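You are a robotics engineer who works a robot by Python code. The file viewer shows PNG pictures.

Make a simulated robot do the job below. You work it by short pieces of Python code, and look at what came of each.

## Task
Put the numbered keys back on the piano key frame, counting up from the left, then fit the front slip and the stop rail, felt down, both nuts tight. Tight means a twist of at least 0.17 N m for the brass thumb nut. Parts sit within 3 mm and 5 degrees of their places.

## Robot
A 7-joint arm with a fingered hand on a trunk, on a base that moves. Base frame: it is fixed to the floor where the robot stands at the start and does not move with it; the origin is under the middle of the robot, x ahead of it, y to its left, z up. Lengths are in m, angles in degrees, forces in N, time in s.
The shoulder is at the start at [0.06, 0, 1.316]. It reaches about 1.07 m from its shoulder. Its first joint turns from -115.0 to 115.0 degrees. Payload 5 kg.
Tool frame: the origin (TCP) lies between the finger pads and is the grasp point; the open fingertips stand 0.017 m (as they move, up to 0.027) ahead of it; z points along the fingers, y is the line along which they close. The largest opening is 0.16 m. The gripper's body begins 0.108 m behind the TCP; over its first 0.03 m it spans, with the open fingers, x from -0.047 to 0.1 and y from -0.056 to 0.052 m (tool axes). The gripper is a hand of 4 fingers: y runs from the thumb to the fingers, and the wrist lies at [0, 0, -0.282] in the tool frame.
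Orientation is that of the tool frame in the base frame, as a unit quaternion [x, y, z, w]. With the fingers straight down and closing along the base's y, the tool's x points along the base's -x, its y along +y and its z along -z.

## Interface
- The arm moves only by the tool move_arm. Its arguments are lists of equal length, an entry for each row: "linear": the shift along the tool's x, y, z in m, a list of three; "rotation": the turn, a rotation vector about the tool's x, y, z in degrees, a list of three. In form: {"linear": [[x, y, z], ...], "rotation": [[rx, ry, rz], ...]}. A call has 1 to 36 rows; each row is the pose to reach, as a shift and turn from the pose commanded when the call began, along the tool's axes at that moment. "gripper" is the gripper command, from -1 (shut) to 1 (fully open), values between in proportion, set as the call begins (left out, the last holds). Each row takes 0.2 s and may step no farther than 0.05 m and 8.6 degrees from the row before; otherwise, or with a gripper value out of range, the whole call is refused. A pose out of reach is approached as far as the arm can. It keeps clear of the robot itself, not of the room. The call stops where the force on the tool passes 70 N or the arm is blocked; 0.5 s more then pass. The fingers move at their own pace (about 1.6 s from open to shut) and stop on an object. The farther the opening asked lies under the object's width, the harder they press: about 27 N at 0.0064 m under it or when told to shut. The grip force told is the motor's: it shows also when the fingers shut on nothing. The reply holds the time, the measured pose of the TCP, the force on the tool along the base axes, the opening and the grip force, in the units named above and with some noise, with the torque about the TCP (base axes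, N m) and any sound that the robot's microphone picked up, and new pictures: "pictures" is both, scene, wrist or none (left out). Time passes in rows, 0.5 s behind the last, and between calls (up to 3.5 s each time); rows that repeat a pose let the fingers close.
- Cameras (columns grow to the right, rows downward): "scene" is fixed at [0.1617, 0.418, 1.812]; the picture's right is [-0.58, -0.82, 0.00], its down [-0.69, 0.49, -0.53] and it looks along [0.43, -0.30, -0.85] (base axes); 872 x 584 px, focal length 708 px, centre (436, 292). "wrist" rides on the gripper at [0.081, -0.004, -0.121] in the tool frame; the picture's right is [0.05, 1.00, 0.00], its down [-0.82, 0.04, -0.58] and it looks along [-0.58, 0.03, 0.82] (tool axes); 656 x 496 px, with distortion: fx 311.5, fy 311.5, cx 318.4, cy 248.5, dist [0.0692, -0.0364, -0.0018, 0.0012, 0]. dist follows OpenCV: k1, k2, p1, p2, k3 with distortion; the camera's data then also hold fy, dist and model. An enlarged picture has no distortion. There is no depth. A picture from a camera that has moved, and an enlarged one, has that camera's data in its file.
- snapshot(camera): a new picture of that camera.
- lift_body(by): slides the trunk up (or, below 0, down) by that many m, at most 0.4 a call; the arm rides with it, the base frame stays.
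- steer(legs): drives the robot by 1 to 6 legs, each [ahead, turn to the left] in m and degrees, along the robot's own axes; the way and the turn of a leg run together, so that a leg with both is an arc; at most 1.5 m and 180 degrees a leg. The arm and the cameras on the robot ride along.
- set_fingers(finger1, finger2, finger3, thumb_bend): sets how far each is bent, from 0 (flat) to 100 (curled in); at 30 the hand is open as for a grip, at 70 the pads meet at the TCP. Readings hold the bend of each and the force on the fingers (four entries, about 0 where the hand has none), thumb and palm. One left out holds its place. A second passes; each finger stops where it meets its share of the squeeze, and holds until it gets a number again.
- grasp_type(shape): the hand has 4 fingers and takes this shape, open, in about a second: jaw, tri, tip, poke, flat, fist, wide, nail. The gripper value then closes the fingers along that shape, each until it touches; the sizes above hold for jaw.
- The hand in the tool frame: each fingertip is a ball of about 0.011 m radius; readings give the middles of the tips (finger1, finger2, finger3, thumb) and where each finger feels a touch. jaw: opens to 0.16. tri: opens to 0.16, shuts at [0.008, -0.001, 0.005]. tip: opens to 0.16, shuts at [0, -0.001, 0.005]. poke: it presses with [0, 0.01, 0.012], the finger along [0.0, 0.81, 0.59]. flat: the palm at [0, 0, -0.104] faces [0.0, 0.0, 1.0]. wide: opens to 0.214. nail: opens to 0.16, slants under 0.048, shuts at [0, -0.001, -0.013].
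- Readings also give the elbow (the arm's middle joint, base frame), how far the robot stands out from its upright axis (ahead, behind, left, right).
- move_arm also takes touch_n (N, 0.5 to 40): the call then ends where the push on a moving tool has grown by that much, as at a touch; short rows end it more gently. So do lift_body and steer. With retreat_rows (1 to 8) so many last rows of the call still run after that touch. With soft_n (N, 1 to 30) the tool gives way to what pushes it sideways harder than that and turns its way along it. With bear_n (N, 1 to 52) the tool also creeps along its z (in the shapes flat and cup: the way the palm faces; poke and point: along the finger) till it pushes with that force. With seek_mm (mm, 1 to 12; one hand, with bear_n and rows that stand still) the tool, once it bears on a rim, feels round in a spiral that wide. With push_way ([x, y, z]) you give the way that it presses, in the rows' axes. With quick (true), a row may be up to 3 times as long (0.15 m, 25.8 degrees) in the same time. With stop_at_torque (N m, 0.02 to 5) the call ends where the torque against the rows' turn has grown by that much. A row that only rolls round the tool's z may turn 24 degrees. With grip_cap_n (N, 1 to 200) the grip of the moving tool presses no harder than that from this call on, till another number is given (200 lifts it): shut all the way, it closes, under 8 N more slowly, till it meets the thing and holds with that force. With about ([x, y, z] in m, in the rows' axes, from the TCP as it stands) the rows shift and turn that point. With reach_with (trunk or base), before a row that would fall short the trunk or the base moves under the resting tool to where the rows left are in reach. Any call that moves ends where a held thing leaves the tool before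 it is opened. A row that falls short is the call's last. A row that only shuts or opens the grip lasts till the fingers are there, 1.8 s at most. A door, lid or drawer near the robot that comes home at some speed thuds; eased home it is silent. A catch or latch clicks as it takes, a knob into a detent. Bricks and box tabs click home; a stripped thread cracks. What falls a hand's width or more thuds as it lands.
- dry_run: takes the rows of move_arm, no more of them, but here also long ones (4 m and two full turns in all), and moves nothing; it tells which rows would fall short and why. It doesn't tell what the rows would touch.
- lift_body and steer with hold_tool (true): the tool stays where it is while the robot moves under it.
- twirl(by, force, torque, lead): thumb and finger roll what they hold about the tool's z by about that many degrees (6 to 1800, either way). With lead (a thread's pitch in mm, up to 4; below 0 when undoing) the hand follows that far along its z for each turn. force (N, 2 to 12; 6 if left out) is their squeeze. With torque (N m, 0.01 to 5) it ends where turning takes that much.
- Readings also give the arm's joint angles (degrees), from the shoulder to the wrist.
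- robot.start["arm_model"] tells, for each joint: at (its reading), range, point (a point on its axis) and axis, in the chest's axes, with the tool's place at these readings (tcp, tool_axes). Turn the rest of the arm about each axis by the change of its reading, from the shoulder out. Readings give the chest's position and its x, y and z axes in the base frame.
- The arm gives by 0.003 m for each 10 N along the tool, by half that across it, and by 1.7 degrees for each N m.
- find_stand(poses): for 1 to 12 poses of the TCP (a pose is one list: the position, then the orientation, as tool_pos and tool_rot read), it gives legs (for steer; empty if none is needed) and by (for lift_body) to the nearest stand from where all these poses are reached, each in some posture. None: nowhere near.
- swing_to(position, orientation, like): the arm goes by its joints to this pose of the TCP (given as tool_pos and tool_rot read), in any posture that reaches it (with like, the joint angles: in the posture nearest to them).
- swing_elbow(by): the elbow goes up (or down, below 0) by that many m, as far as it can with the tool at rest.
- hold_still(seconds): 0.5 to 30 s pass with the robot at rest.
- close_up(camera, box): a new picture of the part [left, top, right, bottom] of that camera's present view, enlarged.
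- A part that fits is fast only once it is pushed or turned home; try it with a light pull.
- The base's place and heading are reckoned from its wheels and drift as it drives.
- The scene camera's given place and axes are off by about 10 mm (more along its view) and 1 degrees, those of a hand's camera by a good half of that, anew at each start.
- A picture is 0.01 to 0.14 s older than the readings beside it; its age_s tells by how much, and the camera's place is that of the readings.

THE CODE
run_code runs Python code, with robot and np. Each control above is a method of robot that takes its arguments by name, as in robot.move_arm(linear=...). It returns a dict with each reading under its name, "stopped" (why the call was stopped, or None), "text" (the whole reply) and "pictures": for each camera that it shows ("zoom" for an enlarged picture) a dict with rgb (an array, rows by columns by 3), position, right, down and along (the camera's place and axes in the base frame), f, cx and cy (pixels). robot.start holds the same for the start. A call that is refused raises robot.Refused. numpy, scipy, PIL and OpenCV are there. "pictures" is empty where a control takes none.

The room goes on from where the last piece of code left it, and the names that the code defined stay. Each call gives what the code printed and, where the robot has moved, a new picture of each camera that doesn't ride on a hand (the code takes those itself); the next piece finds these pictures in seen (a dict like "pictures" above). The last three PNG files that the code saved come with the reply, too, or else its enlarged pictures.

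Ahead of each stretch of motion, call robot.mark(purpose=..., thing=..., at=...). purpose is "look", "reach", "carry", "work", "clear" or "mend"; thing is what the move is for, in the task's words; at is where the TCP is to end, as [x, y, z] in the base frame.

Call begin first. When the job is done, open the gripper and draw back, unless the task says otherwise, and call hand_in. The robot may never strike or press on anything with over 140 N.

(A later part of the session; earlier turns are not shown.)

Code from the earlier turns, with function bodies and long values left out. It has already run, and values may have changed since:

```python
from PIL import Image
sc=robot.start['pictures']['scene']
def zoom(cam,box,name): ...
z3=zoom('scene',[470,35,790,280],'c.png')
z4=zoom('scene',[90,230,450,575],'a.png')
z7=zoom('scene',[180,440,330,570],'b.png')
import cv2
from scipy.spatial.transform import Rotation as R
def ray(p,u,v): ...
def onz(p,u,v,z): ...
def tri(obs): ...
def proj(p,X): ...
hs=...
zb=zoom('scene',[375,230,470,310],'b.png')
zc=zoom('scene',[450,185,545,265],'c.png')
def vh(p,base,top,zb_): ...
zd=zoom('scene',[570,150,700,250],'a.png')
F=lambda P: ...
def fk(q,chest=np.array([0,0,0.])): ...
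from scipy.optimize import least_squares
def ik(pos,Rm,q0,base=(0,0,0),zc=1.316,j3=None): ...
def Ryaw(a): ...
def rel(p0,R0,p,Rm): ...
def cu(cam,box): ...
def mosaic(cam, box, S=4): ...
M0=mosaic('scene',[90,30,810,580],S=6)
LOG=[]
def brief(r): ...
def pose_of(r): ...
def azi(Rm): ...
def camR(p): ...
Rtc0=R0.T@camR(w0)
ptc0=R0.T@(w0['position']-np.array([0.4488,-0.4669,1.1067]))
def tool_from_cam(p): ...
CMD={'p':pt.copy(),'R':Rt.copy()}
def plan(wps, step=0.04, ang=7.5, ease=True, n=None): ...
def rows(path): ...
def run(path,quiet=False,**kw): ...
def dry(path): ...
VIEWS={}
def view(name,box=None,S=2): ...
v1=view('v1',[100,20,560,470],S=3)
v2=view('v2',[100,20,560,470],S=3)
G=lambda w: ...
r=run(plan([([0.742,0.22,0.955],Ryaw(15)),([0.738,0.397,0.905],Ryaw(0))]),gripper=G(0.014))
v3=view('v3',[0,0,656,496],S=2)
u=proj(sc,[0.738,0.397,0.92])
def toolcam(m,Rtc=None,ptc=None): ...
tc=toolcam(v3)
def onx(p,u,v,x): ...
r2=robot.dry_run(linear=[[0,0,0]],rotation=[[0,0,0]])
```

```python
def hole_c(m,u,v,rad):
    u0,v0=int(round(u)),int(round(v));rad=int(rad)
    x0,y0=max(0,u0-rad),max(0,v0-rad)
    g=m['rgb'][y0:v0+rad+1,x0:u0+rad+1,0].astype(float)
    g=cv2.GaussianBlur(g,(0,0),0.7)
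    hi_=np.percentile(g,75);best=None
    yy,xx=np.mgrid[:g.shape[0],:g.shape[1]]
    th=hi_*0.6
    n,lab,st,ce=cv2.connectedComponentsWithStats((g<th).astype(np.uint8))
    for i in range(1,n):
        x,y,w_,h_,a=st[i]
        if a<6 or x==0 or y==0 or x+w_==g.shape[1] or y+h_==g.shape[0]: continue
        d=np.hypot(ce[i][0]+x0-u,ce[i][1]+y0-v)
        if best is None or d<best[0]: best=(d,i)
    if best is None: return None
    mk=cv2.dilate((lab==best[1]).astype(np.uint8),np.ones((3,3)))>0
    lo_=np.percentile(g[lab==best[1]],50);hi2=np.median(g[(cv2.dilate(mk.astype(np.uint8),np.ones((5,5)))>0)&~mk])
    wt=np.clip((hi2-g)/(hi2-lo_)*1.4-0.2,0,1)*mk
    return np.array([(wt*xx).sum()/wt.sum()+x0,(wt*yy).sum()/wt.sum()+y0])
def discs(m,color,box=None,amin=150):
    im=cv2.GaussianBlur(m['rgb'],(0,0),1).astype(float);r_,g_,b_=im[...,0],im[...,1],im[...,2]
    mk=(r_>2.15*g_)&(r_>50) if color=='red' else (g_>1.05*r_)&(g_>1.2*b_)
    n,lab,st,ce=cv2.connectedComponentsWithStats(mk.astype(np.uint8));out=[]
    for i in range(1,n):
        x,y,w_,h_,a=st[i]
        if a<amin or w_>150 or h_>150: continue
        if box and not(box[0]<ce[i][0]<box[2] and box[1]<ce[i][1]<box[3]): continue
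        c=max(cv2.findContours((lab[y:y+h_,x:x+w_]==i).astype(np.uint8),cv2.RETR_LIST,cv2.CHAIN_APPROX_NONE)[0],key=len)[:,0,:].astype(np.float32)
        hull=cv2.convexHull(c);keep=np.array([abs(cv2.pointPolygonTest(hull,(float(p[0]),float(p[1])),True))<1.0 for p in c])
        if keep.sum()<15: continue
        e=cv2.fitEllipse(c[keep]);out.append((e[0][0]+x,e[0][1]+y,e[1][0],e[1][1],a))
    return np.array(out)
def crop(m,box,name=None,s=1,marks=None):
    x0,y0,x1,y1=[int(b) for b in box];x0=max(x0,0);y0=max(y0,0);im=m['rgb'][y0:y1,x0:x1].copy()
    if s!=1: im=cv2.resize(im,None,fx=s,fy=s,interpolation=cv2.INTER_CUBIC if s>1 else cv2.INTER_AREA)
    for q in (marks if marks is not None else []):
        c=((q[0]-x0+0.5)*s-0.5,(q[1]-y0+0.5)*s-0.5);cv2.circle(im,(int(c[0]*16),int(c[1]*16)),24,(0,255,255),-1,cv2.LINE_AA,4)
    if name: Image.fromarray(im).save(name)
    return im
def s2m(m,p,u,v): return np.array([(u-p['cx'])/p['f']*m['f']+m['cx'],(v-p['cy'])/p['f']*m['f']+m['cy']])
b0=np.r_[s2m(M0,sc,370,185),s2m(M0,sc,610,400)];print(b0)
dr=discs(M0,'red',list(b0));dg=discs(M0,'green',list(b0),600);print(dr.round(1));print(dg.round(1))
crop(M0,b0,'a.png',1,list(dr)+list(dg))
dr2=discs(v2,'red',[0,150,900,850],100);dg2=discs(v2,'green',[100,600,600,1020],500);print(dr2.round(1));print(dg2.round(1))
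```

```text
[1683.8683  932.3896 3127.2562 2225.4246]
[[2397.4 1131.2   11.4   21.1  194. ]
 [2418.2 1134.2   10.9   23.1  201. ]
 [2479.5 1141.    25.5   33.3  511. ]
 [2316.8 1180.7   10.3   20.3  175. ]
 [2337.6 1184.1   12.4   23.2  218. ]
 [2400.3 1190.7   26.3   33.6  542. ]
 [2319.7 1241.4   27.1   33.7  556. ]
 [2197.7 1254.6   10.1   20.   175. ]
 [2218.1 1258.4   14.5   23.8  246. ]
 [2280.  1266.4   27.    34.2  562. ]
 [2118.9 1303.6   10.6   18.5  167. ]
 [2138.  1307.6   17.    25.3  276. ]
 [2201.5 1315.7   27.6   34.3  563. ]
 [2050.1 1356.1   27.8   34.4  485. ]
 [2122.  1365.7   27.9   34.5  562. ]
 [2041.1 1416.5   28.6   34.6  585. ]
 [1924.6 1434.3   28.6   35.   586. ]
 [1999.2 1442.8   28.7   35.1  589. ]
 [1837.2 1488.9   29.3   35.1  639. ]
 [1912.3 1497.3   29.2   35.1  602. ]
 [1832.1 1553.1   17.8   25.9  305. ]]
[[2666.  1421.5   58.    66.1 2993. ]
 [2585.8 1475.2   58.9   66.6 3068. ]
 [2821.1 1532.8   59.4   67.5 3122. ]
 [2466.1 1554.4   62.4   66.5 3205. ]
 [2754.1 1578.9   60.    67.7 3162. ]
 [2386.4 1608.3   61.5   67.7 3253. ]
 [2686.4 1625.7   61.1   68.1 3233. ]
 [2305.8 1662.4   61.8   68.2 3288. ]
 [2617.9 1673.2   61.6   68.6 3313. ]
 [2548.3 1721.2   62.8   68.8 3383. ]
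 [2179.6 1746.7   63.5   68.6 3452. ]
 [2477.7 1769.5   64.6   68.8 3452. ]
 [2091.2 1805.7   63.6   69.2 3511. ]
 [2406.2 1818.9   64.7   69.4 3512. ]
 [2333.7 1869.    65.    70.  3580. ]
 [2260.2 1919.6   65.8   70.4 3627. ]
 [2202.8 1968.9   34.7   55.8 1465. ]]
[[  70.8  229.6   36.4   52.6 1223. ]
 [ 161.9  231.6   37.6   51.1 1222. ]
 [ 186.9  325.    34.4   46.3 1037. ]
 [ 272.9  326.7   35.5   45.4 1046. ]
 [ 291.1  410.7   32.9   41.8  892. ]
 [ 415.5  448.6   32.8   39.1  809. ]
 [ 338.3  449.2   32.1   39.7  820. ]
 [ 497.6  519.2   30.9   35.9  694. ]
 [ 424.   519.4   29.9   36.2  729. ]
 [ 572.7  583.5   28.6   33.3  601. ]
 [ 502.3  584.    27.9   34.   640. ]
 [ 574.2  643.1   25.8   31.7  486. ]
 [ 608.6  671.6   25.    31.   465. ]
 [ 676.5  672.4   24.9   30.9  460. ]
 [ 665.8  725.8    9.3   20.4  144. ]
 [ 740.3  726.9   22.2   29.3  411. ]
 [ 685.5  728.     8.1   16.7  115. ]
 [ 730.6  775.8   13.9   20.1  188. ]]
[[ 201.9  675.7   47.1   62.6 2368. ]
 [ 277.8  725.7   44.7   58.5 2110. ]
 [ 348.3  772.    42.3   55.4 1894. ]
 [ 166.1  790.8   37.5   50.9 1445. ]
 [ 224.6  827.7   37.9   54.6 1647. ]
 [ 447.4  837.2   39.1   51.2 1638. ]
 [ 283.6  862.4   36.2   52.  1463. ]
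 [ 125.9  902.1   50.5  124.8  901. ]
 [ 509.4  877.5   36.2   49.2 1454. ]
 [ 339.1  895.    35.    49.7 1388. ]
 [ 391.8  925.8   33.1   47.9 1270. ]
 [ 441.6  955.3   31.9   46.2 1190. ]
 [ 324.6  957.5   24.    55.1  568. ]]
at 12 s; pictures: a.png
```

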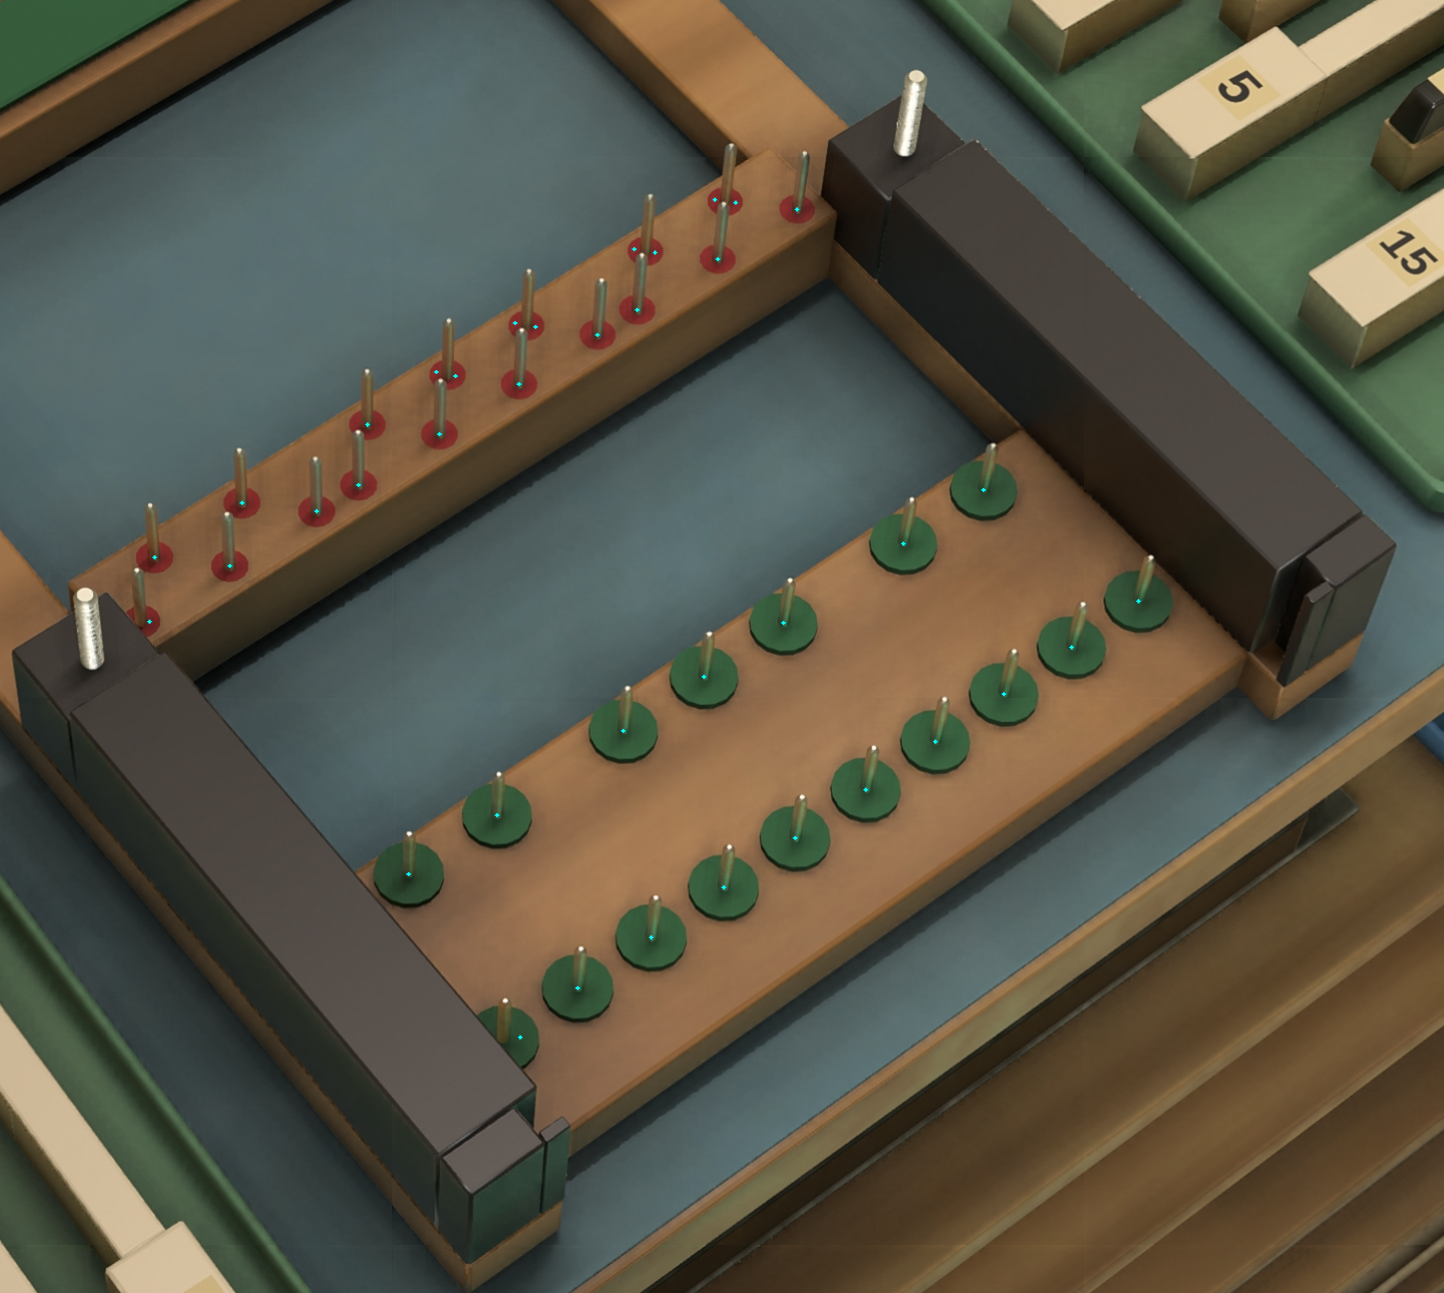

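```python
WH=[1,3,5,6,8,10,12,13,15,17];BL=[2,4,7,9,11,14,16]
OBS=[] # (view,point,u,v,sigma_px)
def add(vn,d,pre,s):
    for k,uv in d.items():
        if uv is not None: OBS.append((vn,(pre,k),float(uv[0]),float(uv[1]),s))
VIEWS['M0']=M0
add('M0',{3:(1912.3,1497.3),2:(1837.2,1488.9),4:(1924.6,1434.3),5:(1999.2,1442.8),6:(2041.1,1416.5),7:(2050.1,1356.1),8:(2122,1365.7),10:(2201.5,1315.7),12:(2280,1266.4),13:(2319.7,1241.4),15:(2400.3,1190.7),17:(2479.5,1141.0)},'red',0.5)
add('M0',{2:(2091.2,1805.7),4:(2179.6,1746.7),7:(2305.8,1662.4),9:(2386.4,1608.3),11:(2466.1,1554.4),14:(2585.8,1475.2),16:(2666,1421.5),3:(2260.2,1919.6),5:(2333.7,1869),6:(2406.2,1818.9),8:(2477.7,1769.5),10:(2548.3,1721.2),12:(2617.9,1673.2),13:(2686.4,1625.7),15:(2754.1,1578.9),17:(2821.1,1532.8)},'grn',0.6)
add('v2',{1:(70.8,229.6),2:(161.9,231.6),3:(186.9,325),4:(272.9,326.7),5:(291.1,410.7),6:(338.3,449.2),7:(415.5,448.6),8:(424,519.4),9:(497.6,519.2),10:(502.3,584),11:(572.7,583.5),12:(574.2,643.1),13:(608.6,671.6),14:(676.5,672.4),16:(740.3,726.9)},'red',0.6)
add('v2',{7:(201.9,675.7),9:(277.8,725.7),11:(348.3,772),14:(447.4,837.2),16:(509.4,877.5),10:(224.6,827.7),12:(283.6,862.4),13:(339.1,895),15:(391.8,925.8),17:(441.6,955.3)},'grn',0.7)
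hl={12:(327,316),4:(367,288),1:(401,272),16:(428,239),8:(471,231),9:(497,199),17:(538,190),3:(570,171)}
hr={k:a for k,(a,b) in hs.items()};hr[13]=(398,254)
hm={k:hole_c(M0,*s2m(M0,z4,*uv),18) for k,uv in hl.items()};hm.update({k:hole_c(M0,*s2m(M0,z3,*uv),18) for k,uv in hr.items()});print(hm)
add('M0',hm,'hole',0.5)
d={k:hole_c(v1,*uv,12) for k,uv in {15:(360,669),11:(465,715),5:(569,691),7:(665,736),13:(770,713),2:(858,756),10:(964,734),14:(1044,776),6:(1152,754)}.items()};print(d);add('v1',d,'hole',0.5)
d={k:hole_c(v2,*uv,10) for k,uv in {15:(933,1191),11:(1006,1178),5:(1053,1141),7:(1131,1126)}.items()};print(d);add('v2',d,'hole',0.6)
d={4:hole_c(v3,599,581,10)};print(d);add('v3',d,'hole',0.5)
add('M0',{'L':s2m(M0,zb,155,394),'R':s2m(M0,zc,617,93)},'stud',1.0);add('v2',{'R':(768,967)},'stud',1.5)
add('M0',{0:s2m(M0,z7,307,422),1:s2m(M0,z7,575,243)},'nut',1.0);add('v3',{0:(429,799)},'nut',1.0)
crop(v3,[380,690,880,850],'a.png',3)
crop(v3,[380,0,1328,140],'b.png',1.5)
crop(M0,np.r_[s2m(M0,sc,130,230),s2m(M0,sc,310,345)],'c.png',1);print(s2m(M0,sc,130,230))
```

```text
{12: array([ 698.3527, 2325.7229]), 4: array([ 839.3283, 2228.6278]), 1: array([ 956.6411, 2171.7215]), 16: array([1054.5466, 2053.8665]), 8: array([1204.8882, 2023.6217]), 9: array([1297.2625, 1910.5291]), 17: array([1443.6729, 1881.4245]), 3: array([1559.5918, 1812.4098]), 15: array([3467.1672,  951.6405]), 11: array([3420.4511,  858.0324]), 5: array([3306.2626,  808.825 ]), 7: array([3262.848 ,  719.3577]), 2: array([3111.9396,  586.443 ]), 10: array([3004.8323,  541.0938]), 14: array([2967.4989,  458.9301]), 6: array([2863.5933,  415.5615]), 13: array([3152.2441,  672.2231])}
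{15: array([360.1467, 669.042 ]), 11: array([464.9412, 715.3473]), 5: array([569.1832, 691.4507]), 7: array([664.7124, 736.1257]), 13: array([770.4393, 712.9883]), 2: array([857.6472, 756.1158]), 10: array([964.4936, 733.7596]), 14: array([1043.6682,  775.5047]), 6: array([1151.5636,  753.8269])}
{15: array([ 933.0301, 1190.9447]), 11: array([1006.344 , 1177.6652]), 5: array([1052.4809, 1140.9181]), 7: array([1131.6122, 1126.0968])}
{4: array([599.3975, 581.5993])}
[ 240.4804 1203.0248]
at 12 s; pictures: a.png, b.png, c.png
```

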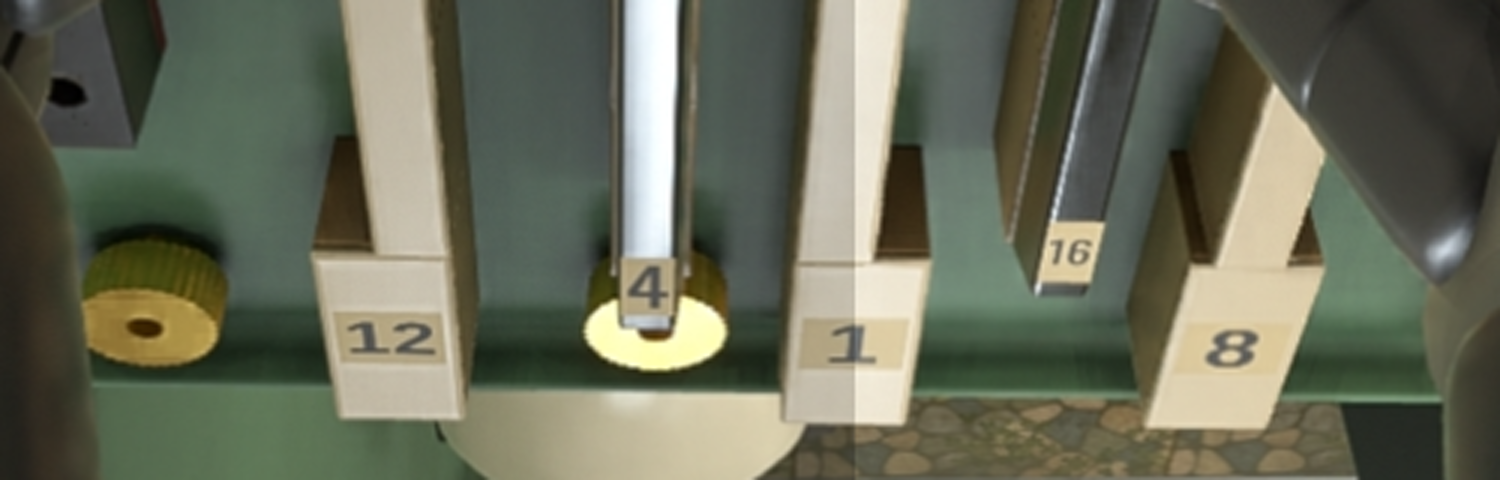

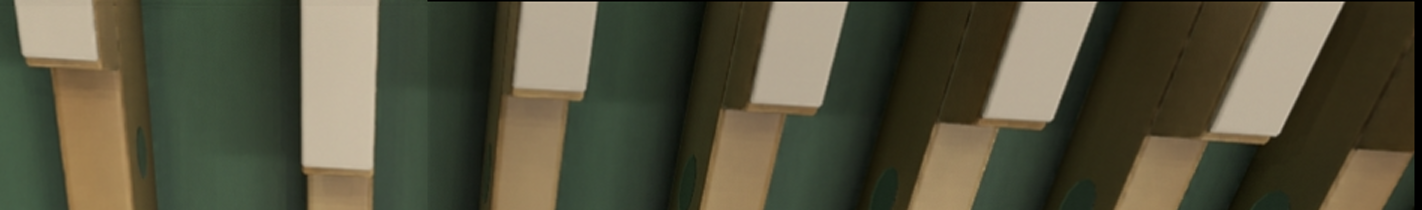

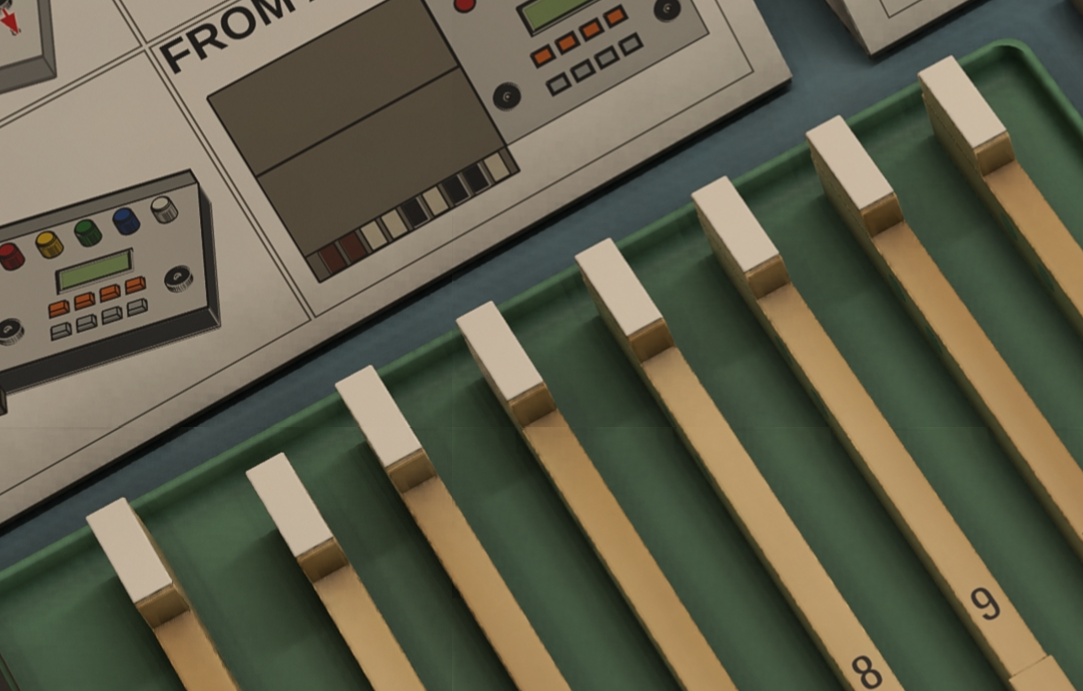

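```python
cv_=lambda p,off,s:((p[0]+0.5)/s-0.5+off[0],(p[1]+0.5)/s-0.5+off[1])
for k,(a,b) in {12:((24,56),(98,60)),4:((303,165),(373,169)),1:((515,88),(584,91)),16:((752,102),(821,105)),8:((982,118),(1051,121)),9:((1209,131),(1280,135))}.items():
    add('v3',{k:cv_((np.array(a)+b)/2,(380,0),1.5)},'blk',1.0)
for k,(a,b) in {12:((138,600),(175,582)),4:((298,554),(333,535)),1:((386,466),(421,448)),16:((508,401),(543,383)),8:((628,337),(662,318)),9:((745,272),(779,254))}.items():
    add('M0',{k:cv_((np.array(a)+b)/2,(240,1203),1)},'blk',1.2)
add('v3',{1:cv_((655,329),(380,690),3)},'nut',1.0)
OBS=[o for o in OBS if not(o[0]=='v3' and o[1]==('nut',0))];add('v3',{0:cv_((146,327),(380,690),3)},'nut',0.7)
add('v3',{0:cv_((65,92),(380,690),3)},'railh',1.0);add('M0',{0:s2m(M0,z7,189,205)},'railh',1.0)
def fpt(kind,k,F_):
    x0,y0,z0,yaw,pitch,db,Lw,Lb,wp,woff,zg=F_[:11]
    s=(9-k)*pitch
    if kind=='red': l=[db if k in BL else 0,s,0]
    elif kind=='tip': l=[db if k in BL else 0,s,0.0253]
    elif k in BL: l=[-Lb,s,zg]
    else: l=[-Lw,(4.5-WH.index(k))*wp+woff,zg]
    c,sn=np.cos(yaw),np.sin(yaw)
    return np.array([x0+c*l[0]-sn*l[1],y0+sn*l[0]+c*l[1],z0+l[2]])
def mkcam(m,Rc,pc): return dict(position=pc,right=Rc[:,0],down=Rc[:,1],along=Rc[:,2],f=m['f'],cx=m['cx'],cy=m['cy'])
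def rv(v): return R.from_rotvec(v).as_matrix()
def orth(M): U,_,V=np.linalg.svd(M);return U@V
Rsc0=orth(camR(sc));Rtc0=orth(Rtc0)
def BA(sp=0.0008,sr=0.2,verbose=True,extra=None):
    vs=sorted({o[0] for o in OBS if 'raw' in VIEWS[o[0]]});pts=sorted({o[1] for o in OBS if o[1][0] not in('red','grn','tip')},key=str)
    ip={p:i for i,p in enumerate(pts)};iv={v:i for i,v in enumerate(vs)}
    X0=[]
    for p in pts:
        o=[o for o in OBS if o[1]==p][0];X0.append(onz(VIEWS[o[0]],o[2],o[3],0.85))
    x=np.r_[np.zeros(12),[0.69,0,0.856,0.03,0.0137,0.014,0.15,0.1,0.0235,0,-0.012],0.846,np.zeros(6*len(vs)),np.ravel(X0)]
    T={v:tool_from_cam(VIEWS[v]['raw']) for v in vs}
    def unpack(x):
        Rs=rv(x[0:3])@Rsc0;ps=sc['position']+x[3:6];Rtc=rv(x[6:9])@Rtc0;ptc=ptc0+x[9:12]
        cams={}
        for v in {o[0] for o in OBS}:
            if v in iv:
                d=x[24+6*iv[v]:30+6*iv[v]];Rt=rv(d[:3])@T[v][1];pt=T[v][0]+d[3:]
                cams[v]=mkcam(VIEWS[v],Rt@Rtc,pt+Rt@ptc)
            else: cams[v]=mkcam(VIEWS[v],Rs,ps)
        return Rs,ps,Rtc,ptc,cams,x[12:23],x[24+6*len(vs):].reshape(-1,3)
    def res(x):
        Rs,ps,Rtc,ptc,cams,F_,X=unpack(x);e=[]
        for v,p,u,w_,s in OBS:
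            P=X[ip[p]] if p in ip else fpt(p[0],p[1],F_)
            e+=list((proj(cams[v],P)-(u,w_))/s)
        e+=list(x[0:3]/np.radians(1))+list(x[3:6]/0.012)+list(x[6:9]/np.radians(0.6))+list(x[9:12]/0.005)
        for i in range(len(vs)): e+=list(x[24+6*i:27+6*i]/np.radians(sr))+list(x[27+6*i:30+6*i]/sp)
        for p in pts:
            if p[0]=='hole': e.append((X[ip[p]][2]-x[23])/0.0002)
        for g in('blk','nut','stud'):
            zz=np.array([X[ip[p]][2] for p in pts if p[0]==g]);e+=list((zz-zz.mean())/0.0002)
        if extra: e+=list(extra(Rtc,ptc))
        return np.array(e)
    s=least_squares(res,x,x_scale=0.001,loss='soft_l1',f_scale=2)
    Rs,ps,Rtc,ptc,cams,F_,X=unpack(s.x)
    cov=np.linalg.inv(s.jac.T@s.jac);sd=np.sqrt(np.diag(cov))
    if verbose:
        print('cost',s.cost,'n',len(s.fun));print('scene d',np.degrees(s.x[:3]),s.x[3:6]*1e3,'\nwrist d',np.degrees(s.x[6:9]),s.x[9:12]*1e3,'sd',np.degrees(sd[6:9]),sd[9:12]*1e3)
        print('frame',F_,np.degrees(F_[3]),'sd',sd[12:23]*1e3,'zhole',s.x[23])
        for v in vs: print(v,np.degrees(s.x[24+6*iv[v]:27+6*iv[v]]),s.x[27+6*iv[v]:30+6*iv[v]]*1e3)
        e=s.fun[:2*len(OBS)].reshape(-1,2)
        for o,ee in zip(OBS,e):
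            if np.abs(ee).max()>2.5: print('  out',o[:2],ee*o[4])
    return dict(Rs=Rs,ps=ps,Rtc=Rtc,ptc=ptc,cams=cams,F=F_,X={p:X[ip[p]] for p in pts},zh=s.x[23])
C=BA()
for p,X in C['X'].items(): print(p,X)
```

```text
cost 165.93907475396327 n 267
scene d [ 0.0526  0.5531 -0.3243] [  7.7913 -11.4617  -9.868 ] 
wrist d [-0.6651 -0.1941  0.31  ] [ 1.3993 -4.0636 -1.5879] sd [0.1692 0.201  0.2765] [1.786  1.8943 4.7853]
frame [ 0.6779  0.0098  0.8603  0.0266  0.0137  0.0139  0.147   0.0959  0.0236  0.     -0.0113] 1.5212254605906526 sd [1.8052 1.8447 4.9607 4.4827 0.0603 0.1219 0.6357 0.4223 0.1064 0.1112 0.316 ] zhole 0.8509564556839413
v1 [-0.0969  0.0491  0.0412] [-0.0739 -0.1083  0.8906]
v2 [ 0.0551 -0.1223  0.0394] [ 0.124   0.1935 -0.2413]
v3 [-0.0925  0.0546 -0.1092] [-0.0828 -0.0381 -0.5252]
  out ('M0', ('red', 2)) [ 2.0329 -1.2821]
  out ('M0', ('red', 5)) [-1.8333  1.129 ]
  out ('M0', ('red', 6)) [-2.0376  1.2326]
  out ('M0', ('red', 12)) [ 2.6424 -1.703 ]
  out ('M0', ('red', 13)) [ 2.4729 -1.5391]
  out ('M0', ('red', 17)) [-2.127   1.3524]
  out ('M0', ('grn', 2)) [ 1.7986 -1.5347]
  out ('M0', ('grn', 11)) [ 1.5145 -0.2761]
  out ('v2', ('red', 1)) [3.4011 2.934 ]
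  out ('v2', ('red', 2)) [1.5919 1.6394]
  out ('v2', ('red', 4)) [-1.5705 -1.1797]
  out ('v2', ('red', 5)) [-2.7913 -2.4222]
  out ('v2', ('red', 6)) [-2.9131 -2.2795]
  out ('v2', ('red', 7)) [-1.8784 -1.3147]
  out ('v2', ('red', 12)) [2.031  1.5101]
  out ('v2', ('red', 13)) [1.9784 1.2032]
  out ('v2', ('grn', 7)) [-1.8168 -0.8373]
('blk', 1) [0.8204 0.3834 0.8637]
('blk', 12) [0.821  0.4508 0.8636]
('blk', 16) [0.8202 0.3495 0.8636]
('blk', 4) [0.8099 0.4128 0.8637]
('blk', 8) [0.8198 0.3157 0.8636]
('blk', 9) [0.8197 0.2818 0.8636]
('hole', 1) [0.6558 0.3847 0.851 ]
('hole', 10) [ 0.7723 -0.3796  0.851 ]
('hole', 11) [ 0.6076 -0.3932  0.8509]
('hole', 12) [0.6562 0.4526 0.851 ]
('hole', 13) [ 0.7064 -0.3794  0.851 ]
('hole', 14) [ 0.8052 -0.3938  0.851 ]
('hole', 15) [ 0.5747 -0.3791  0.8509]
('hole', 16) [0.6696 0.3506 0.851 ]
('hole', 17) [0.655  0.2488 0.851 ]
('hole', 2) [ 0.7393 -0.3935  0.851 ]
('hole', 3) [0.6548 0.2149 0.851 ]
('hole', 4) [0.659  0.4143 0.851 ]
('hole', 5) [ 0.6405 -0.3793  0.851 ]
('hole', 6) [ 0.8382 -0.3798  0.851 ]
('hole', 7) [ 0.6734 -0.3934  0.8509]
('hole', 8) [0.6555 0.3168 0.851 ]
('hole', 9) [0.6692 0.2827 0.851 ]
('nut', 0) [0.4967 0.5037 0.8446]
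('nut', 1) [0.497  0.4147 0.8446]
('railh', 0) [0.572  0.5029 0.8505]
('stud', 'L') [0.6602 0.144  0.9138]
('stud', 'R') [ 0.6675 -0.125   0.9138]
at 12 s; pictures: none, as the robot has not moved
```

```python
ft=mosaic('wrist',[240,140,400,310],S=6);print(ft['rgb'].shape,ft['f'])
tips3=np.array(LOG[-1][2]['fingertips'])
def sphere_outline(tc,c,rad,n=60):
    d=np.array(c)-tc['position'];D=np.linalg.norm(d);d/=D;a=np.cross(d,[0,1,0]);a/=np.linalg.norm(a);b=np.cross(d,a);al=np.arcsin(rad/D)
    return [proj(tc,tc['position']+np.cos(al)*d+np.sin(al)*(np.cos(t)*a+np.sin(t)*b)) for t in np.linspace(0,2*np.pi,n,endpoint=False)]
tc=toolcam(ft,C['Rtc'],C['ptc'])
mk=sum([sphere_outline(tc,t,0.011) for t in tips3],[])
im=ft.copy();im['rgb']=np.clip(ft['rgb']*1.6,0,255).astype(np.uint8)
crop(im,[0,0,2000,2000],'a.png',1,mk)
```

```text
(1031, 964, 3) 1885.0
at 12 s; pictures: a.png
```

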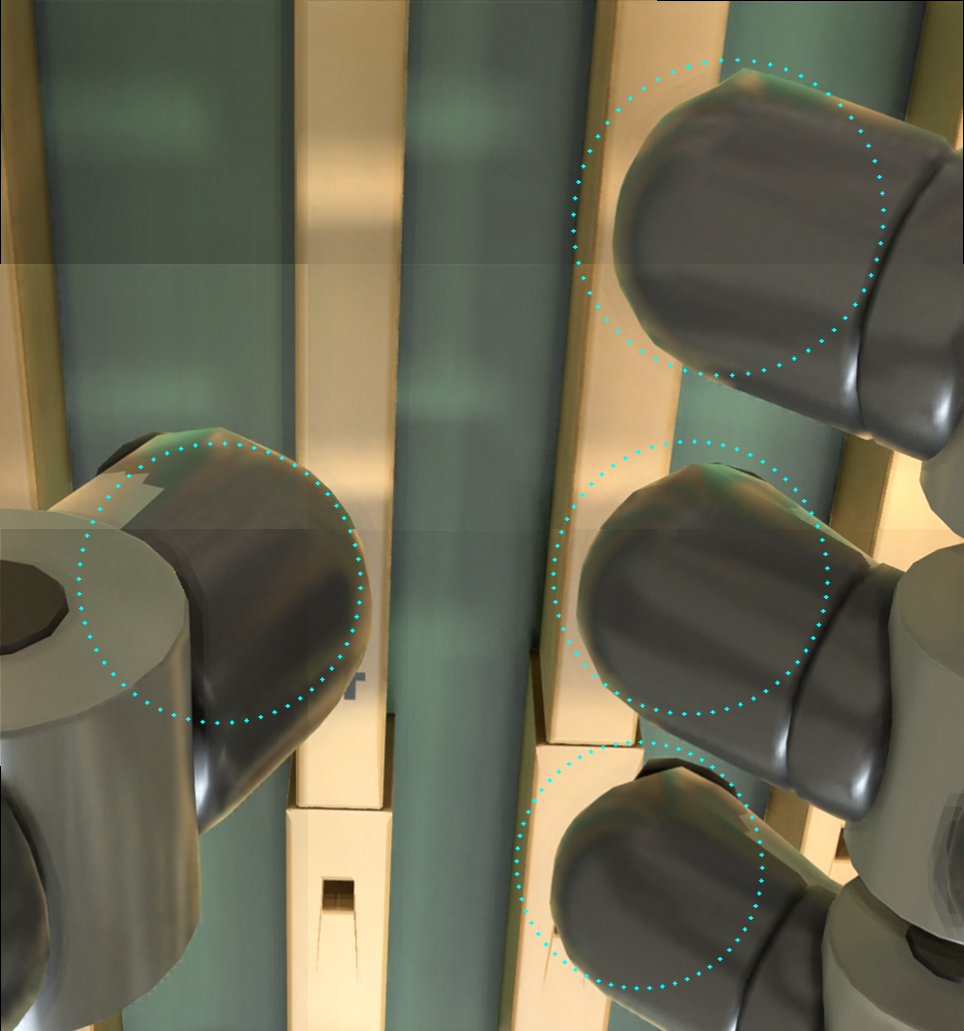

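```python
def slat(k,wp):
    o,n=divmod(k-1,12)
    e=(n+0.5)*3/5 if n<5 else 3+(n-5+0.5)*4/7
    return (5-(e+7*o))*wp
def fpt(kind,k,F_):
    x0,y0,z0,yaw,pitch,db,Lw,Lb,wp,woff,zg=F_[:11]
    s=slat(k,wp)
    if kind=='red': l=[db if k in BL else 0,s,0]
    elif kind=='tip': l=[db if k in BL else 0,s,0.0253]
    elif k in BL: l=[-Lb,s,zg]
    else: l=[-Lw,(4.5-WH.index(k))*wp+woff,zg]
    c,sn=np.cos(yaw),np.sin(yaw)
    return np.array([x0+c*l[0]-sn*l[1],y0+sn*l[0]+c*l[1],z0+l[2]+(pitch-0.0137)*1e-3])
tipuv=np.array([(760,235),(710,598),(668,885),(236,575)])
def extra(Rtc,ptc):
    tc=toolcam(ft,Rtc,ptc);return np.ravel([(proj(tc,t)-q)/10 for t,q in zip(tips3,tipuv)])
C=BA(extra=extra)
for p,X in C['X'].items(): print(p,X)
def ortho(cam,m,org,ex,ey,size,res=0.0002):
    # picture of the plane through org: columns along ex, rows along ey
    W,H=int(size[0]/res),int(size[1]/res)
    a,b=np.meshgrid(np.arange(W)*res,np.arange(H)*res)
    P=np.array(org)+a[...,None]*np.array(ex)+b[...,None]*np.array(ey)-cam['position']
    z=P@cam['along'];u=cam['cx']+cam['f']*(P@cam['right'])/z;v=cam['cy']+cam['f']*(P@cam['down'])/z
    return cv2.remap(m['rgb'],u.astype(np.float32),v.astype(np.float32),cv2.INTER_CUBIC)
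cM,c1=C['cams']['M0'],C['cams']['v1'];zh=C['zh']
h=C['X'][('hole',11)]
def T2(uz,pz,uv1): return tri([(cM,*s2m(M0,pz,*uz)),(c1,*uv1)])
print('black top back-left',T2((491,177),zd,(447,626)),'back-right',T2((474,161),zd,(476,626)))
print('label front', T2((293,298),zd,(450,350)),T2((274,281),zd,(484,351)))
print('hole',h)
ims=[ortho(c1,v1,[h[0]-0.05,h[1]+0.2,z],[0,-1,0],[1,0,0],(0.38,0.1),0.00025) for z in (zh,zh+0.012)]
ims+=[ortho(cM,M0,[h[0]-0.05,h[1]+0.2,z],[0,-1,0],[1,0,0],(0.38,0.1),0.00025) for z in (zh,zh+0.012)]
Image.fromarray(np.vstack(ims)).save('a.png')
```

```text
cost 11.970014334387901 n 275
scene d [ 0.1019  0.4558 -0.3405] [  2.8855 -10.2915 -10.3464] 
wrist d [-0.6254 -0.1442  0.3373] [ 0.9728 -5.6588  0.7798] sd [0.1642 0.1911 0.2062] [1.0809 0.5829 1.6656]
frame [ 0.6762  0.0104  0.8571  0.0263  0.0596  0.014   0.1476  0.0963  0.0236 -0.     -0.0113] 1.5051662755889277 sd [      0.8472       1.0758    7582.9102       2.9213 7582873.7227       0.0773       0.3979       0.2689       0.0592       0.0926       0.2755] zhole 0.8473568048377748
v1 [-0.0647 -0.0099 -0.0119] [-0.168   0.133   0.9645]
v2 [ 0.0665 -0.0826  0.0432] [ 0.4434 -0.1251 -0.068 ]
v3 [-0.0966  0.065  -0.0972] [-0.277   0.0342 -0.8004]
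('blk', 1) [0.8199 0.3851 0.8602]
('blk', 12) [0.8205 0.4528 0.8602]
('blk', 16) [0.8197 0.351  0.8602]
('blk', 4) [0.8093 0.4146 0.8603]
('blk', 8) [0.8193 0.3171 0.8602]
('blk', 9) [0.8191 0.283  0.8602]
('hole', 1) [0.6546 0.3864 0.8474]
('hole', 10) [ 0.771  -0.3807  0.8474]
('hole', 11) [ 0.6055 -0.394   0.8473]
('hole', 12) [0.655  0.4546 0.8474]
('hole', 13) [ 0.7048 -0.3804  0.8474]
('hole', 14) [ 0.8041 -0.3949  0.8474]
('hole', 15) [ 0.5725 -0.3798  0.8474]
('hole', 16) [0.6684 0.3522 0.8474]
('hole', 17) [0.6536 0.2501 0.8474]
('hole', 2) [ 0.7378 -0.3946  0.8474]
('hole', 3) [0.6534 0.216  0.8474]
('hole', 4) [0.6578 0.4162 0.8474]
('hole', 5) [ 0.6386 -0.3801  0.8473]
('hole', 6) [ 0.8372 -0.381   0.8474]
('hole', 7) [ 0.6716 -0.3943  0.8473]
('hole', 8) [0.6541 0.3182 0.8474]
('hole', 9) [0.6679 0.2841 0.8474]
('nut', 0) [0.4948 0.506  0.8409]
('nut', 1) [0.495  0.4166 0.8409]
('railh', 0) [0.5704 0.5051 0.8469]
('stud', 'L') [0.6586 0.1448 0.9106]
('stud', 'R') [ 0.6657 -0.1251  0.9106]
black top back-left (array([ 0.6018, -0.3517,  0.8597]), [np.float64(0.45), np.float64(0.45)]) back-right (array([ 0.6098, -0.3523,  0.8583]), [np.float64(0.19), np.float64(0.19)])
label front (array([ 0.6022, -0.2725,  0.8599]), [np.float64(0.11), np.float64(0.11)]) (array([ 0.6102, -0.272 ,  0.8598]), [np.float64(0.25), np.float64(0.25)])
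hole [ 0.6055 -0.394   0.8473]
at 12 s; pictures: a.png
```

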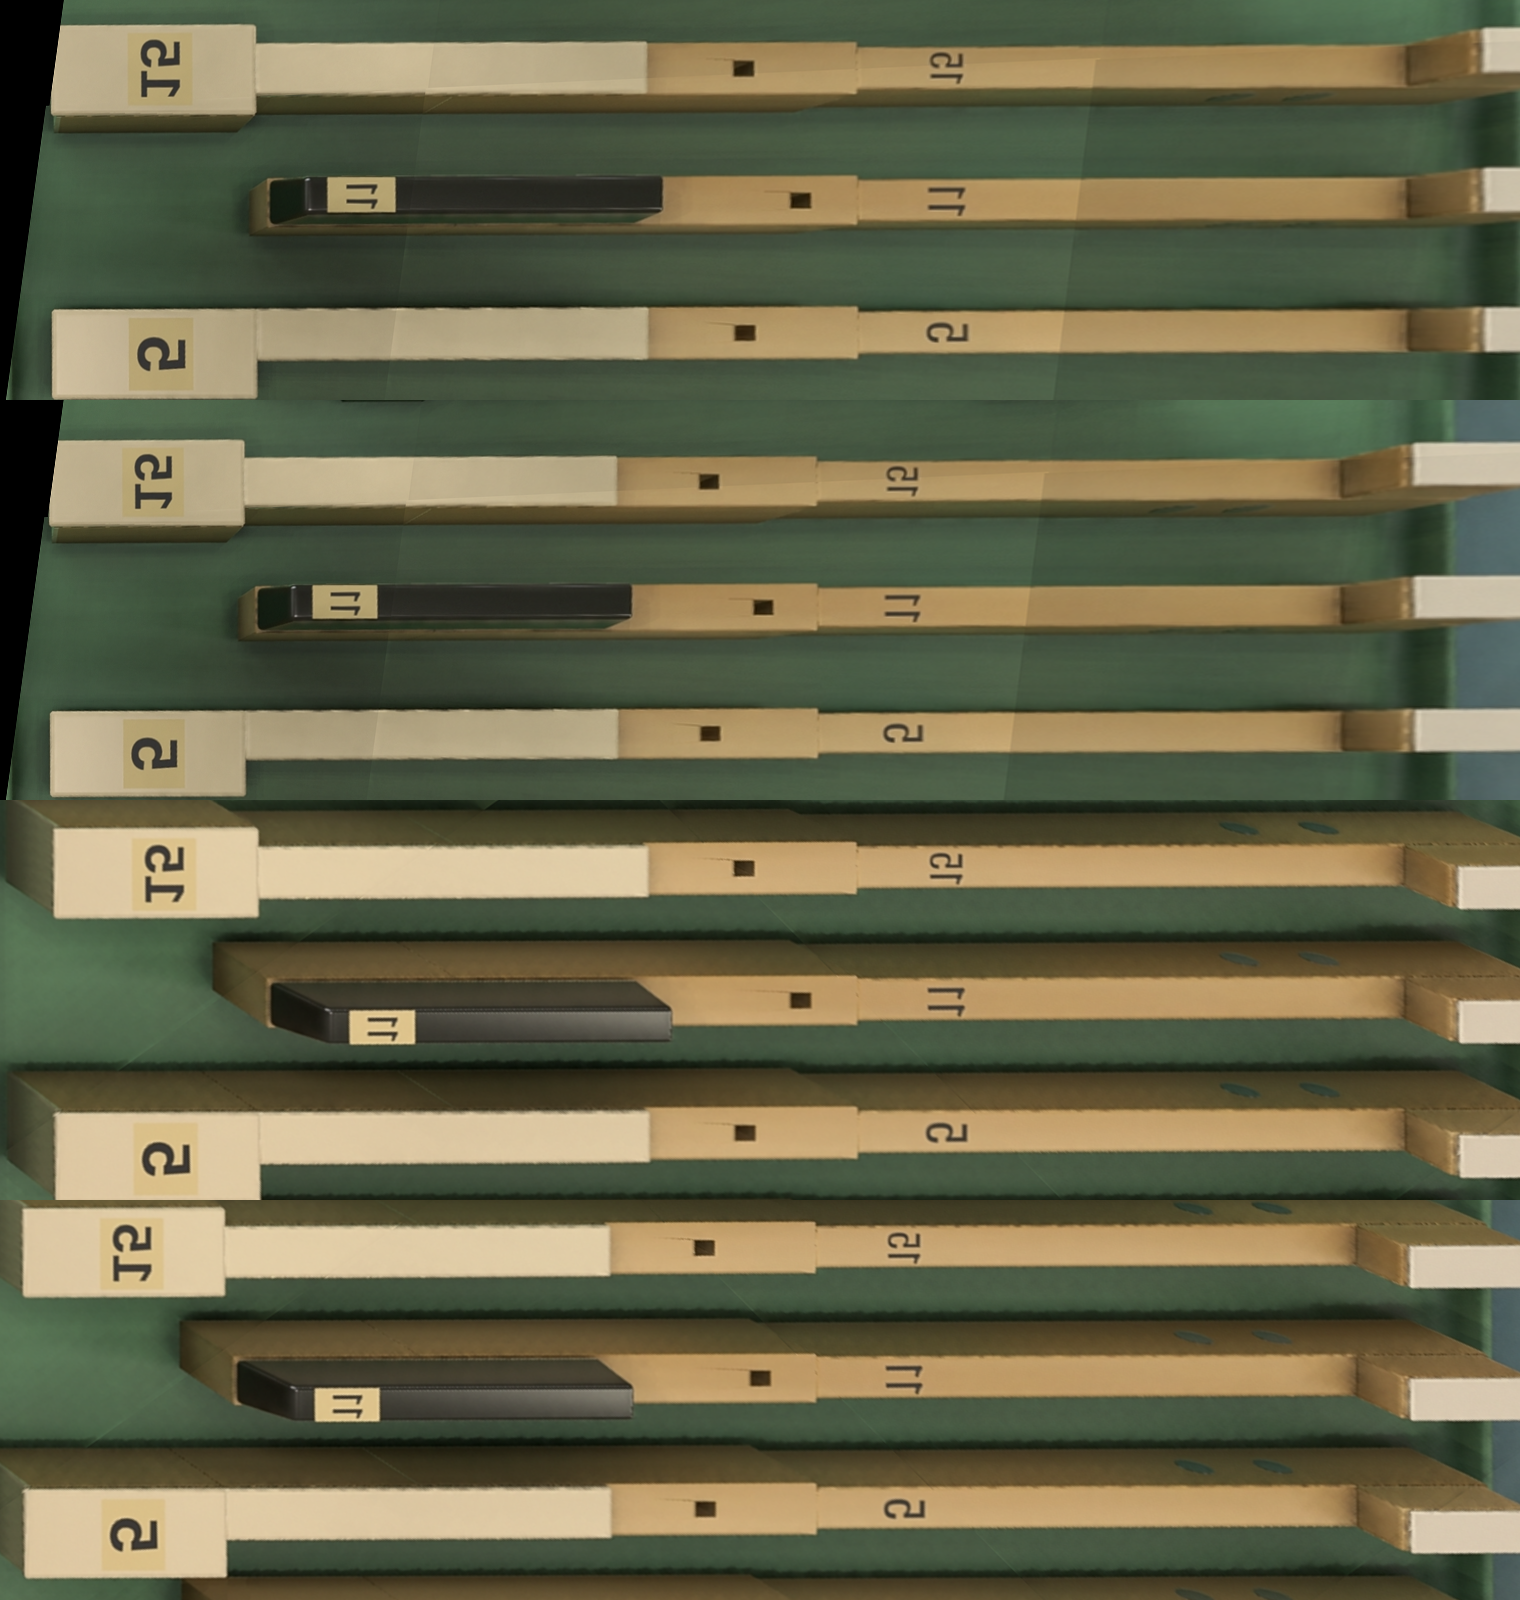

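```python
def scam(m): return mkcam(m,C['Rs'],C['ps'])
def toolpose_from(cam): 
    Rt=camR(cam)@C['Rtc'].T;return cam['position']-Rt@C['ptc'],Rt
p3,R3=toolpose_from(C['cams']['v3']);print(p3,np.degrees(R.from_matrix(R3@Ryaw(0).T).as_rotvec()))
zs3=cu('scene',[int(u[0]-70),int(u[1]-35),int(u[0]+50),int(u[1]+35)])
mk=sum([sphere_outline(scam(zs3),p3+R3@t,0.0105) for t in tips3],[])
im=zs3.copy();im['rgb']=np.clip(zs3['rgb']*1.8,0,255).astype(np.uint8)
crop(im,[0,0,872,584],'a.png',1.6,mk)
tc=toolcam(ft,C['Rtc'],C['ptc'])
mk=sum([sphere_outline(tc,t,0.0105) for t in tips3],[])
im=ft.copy();im['rgb']=np.clip(ft['rgb']*1.6,0,255).astype(np.uint8)
crop(im,[0,0,2000,2000],'b.png',1,mk)
```

```text
[0.7386 0.3994 0.9037] [-0.2245  0.2051 -0.091 ]
at 12 s; pictures: a.png, b.png
```

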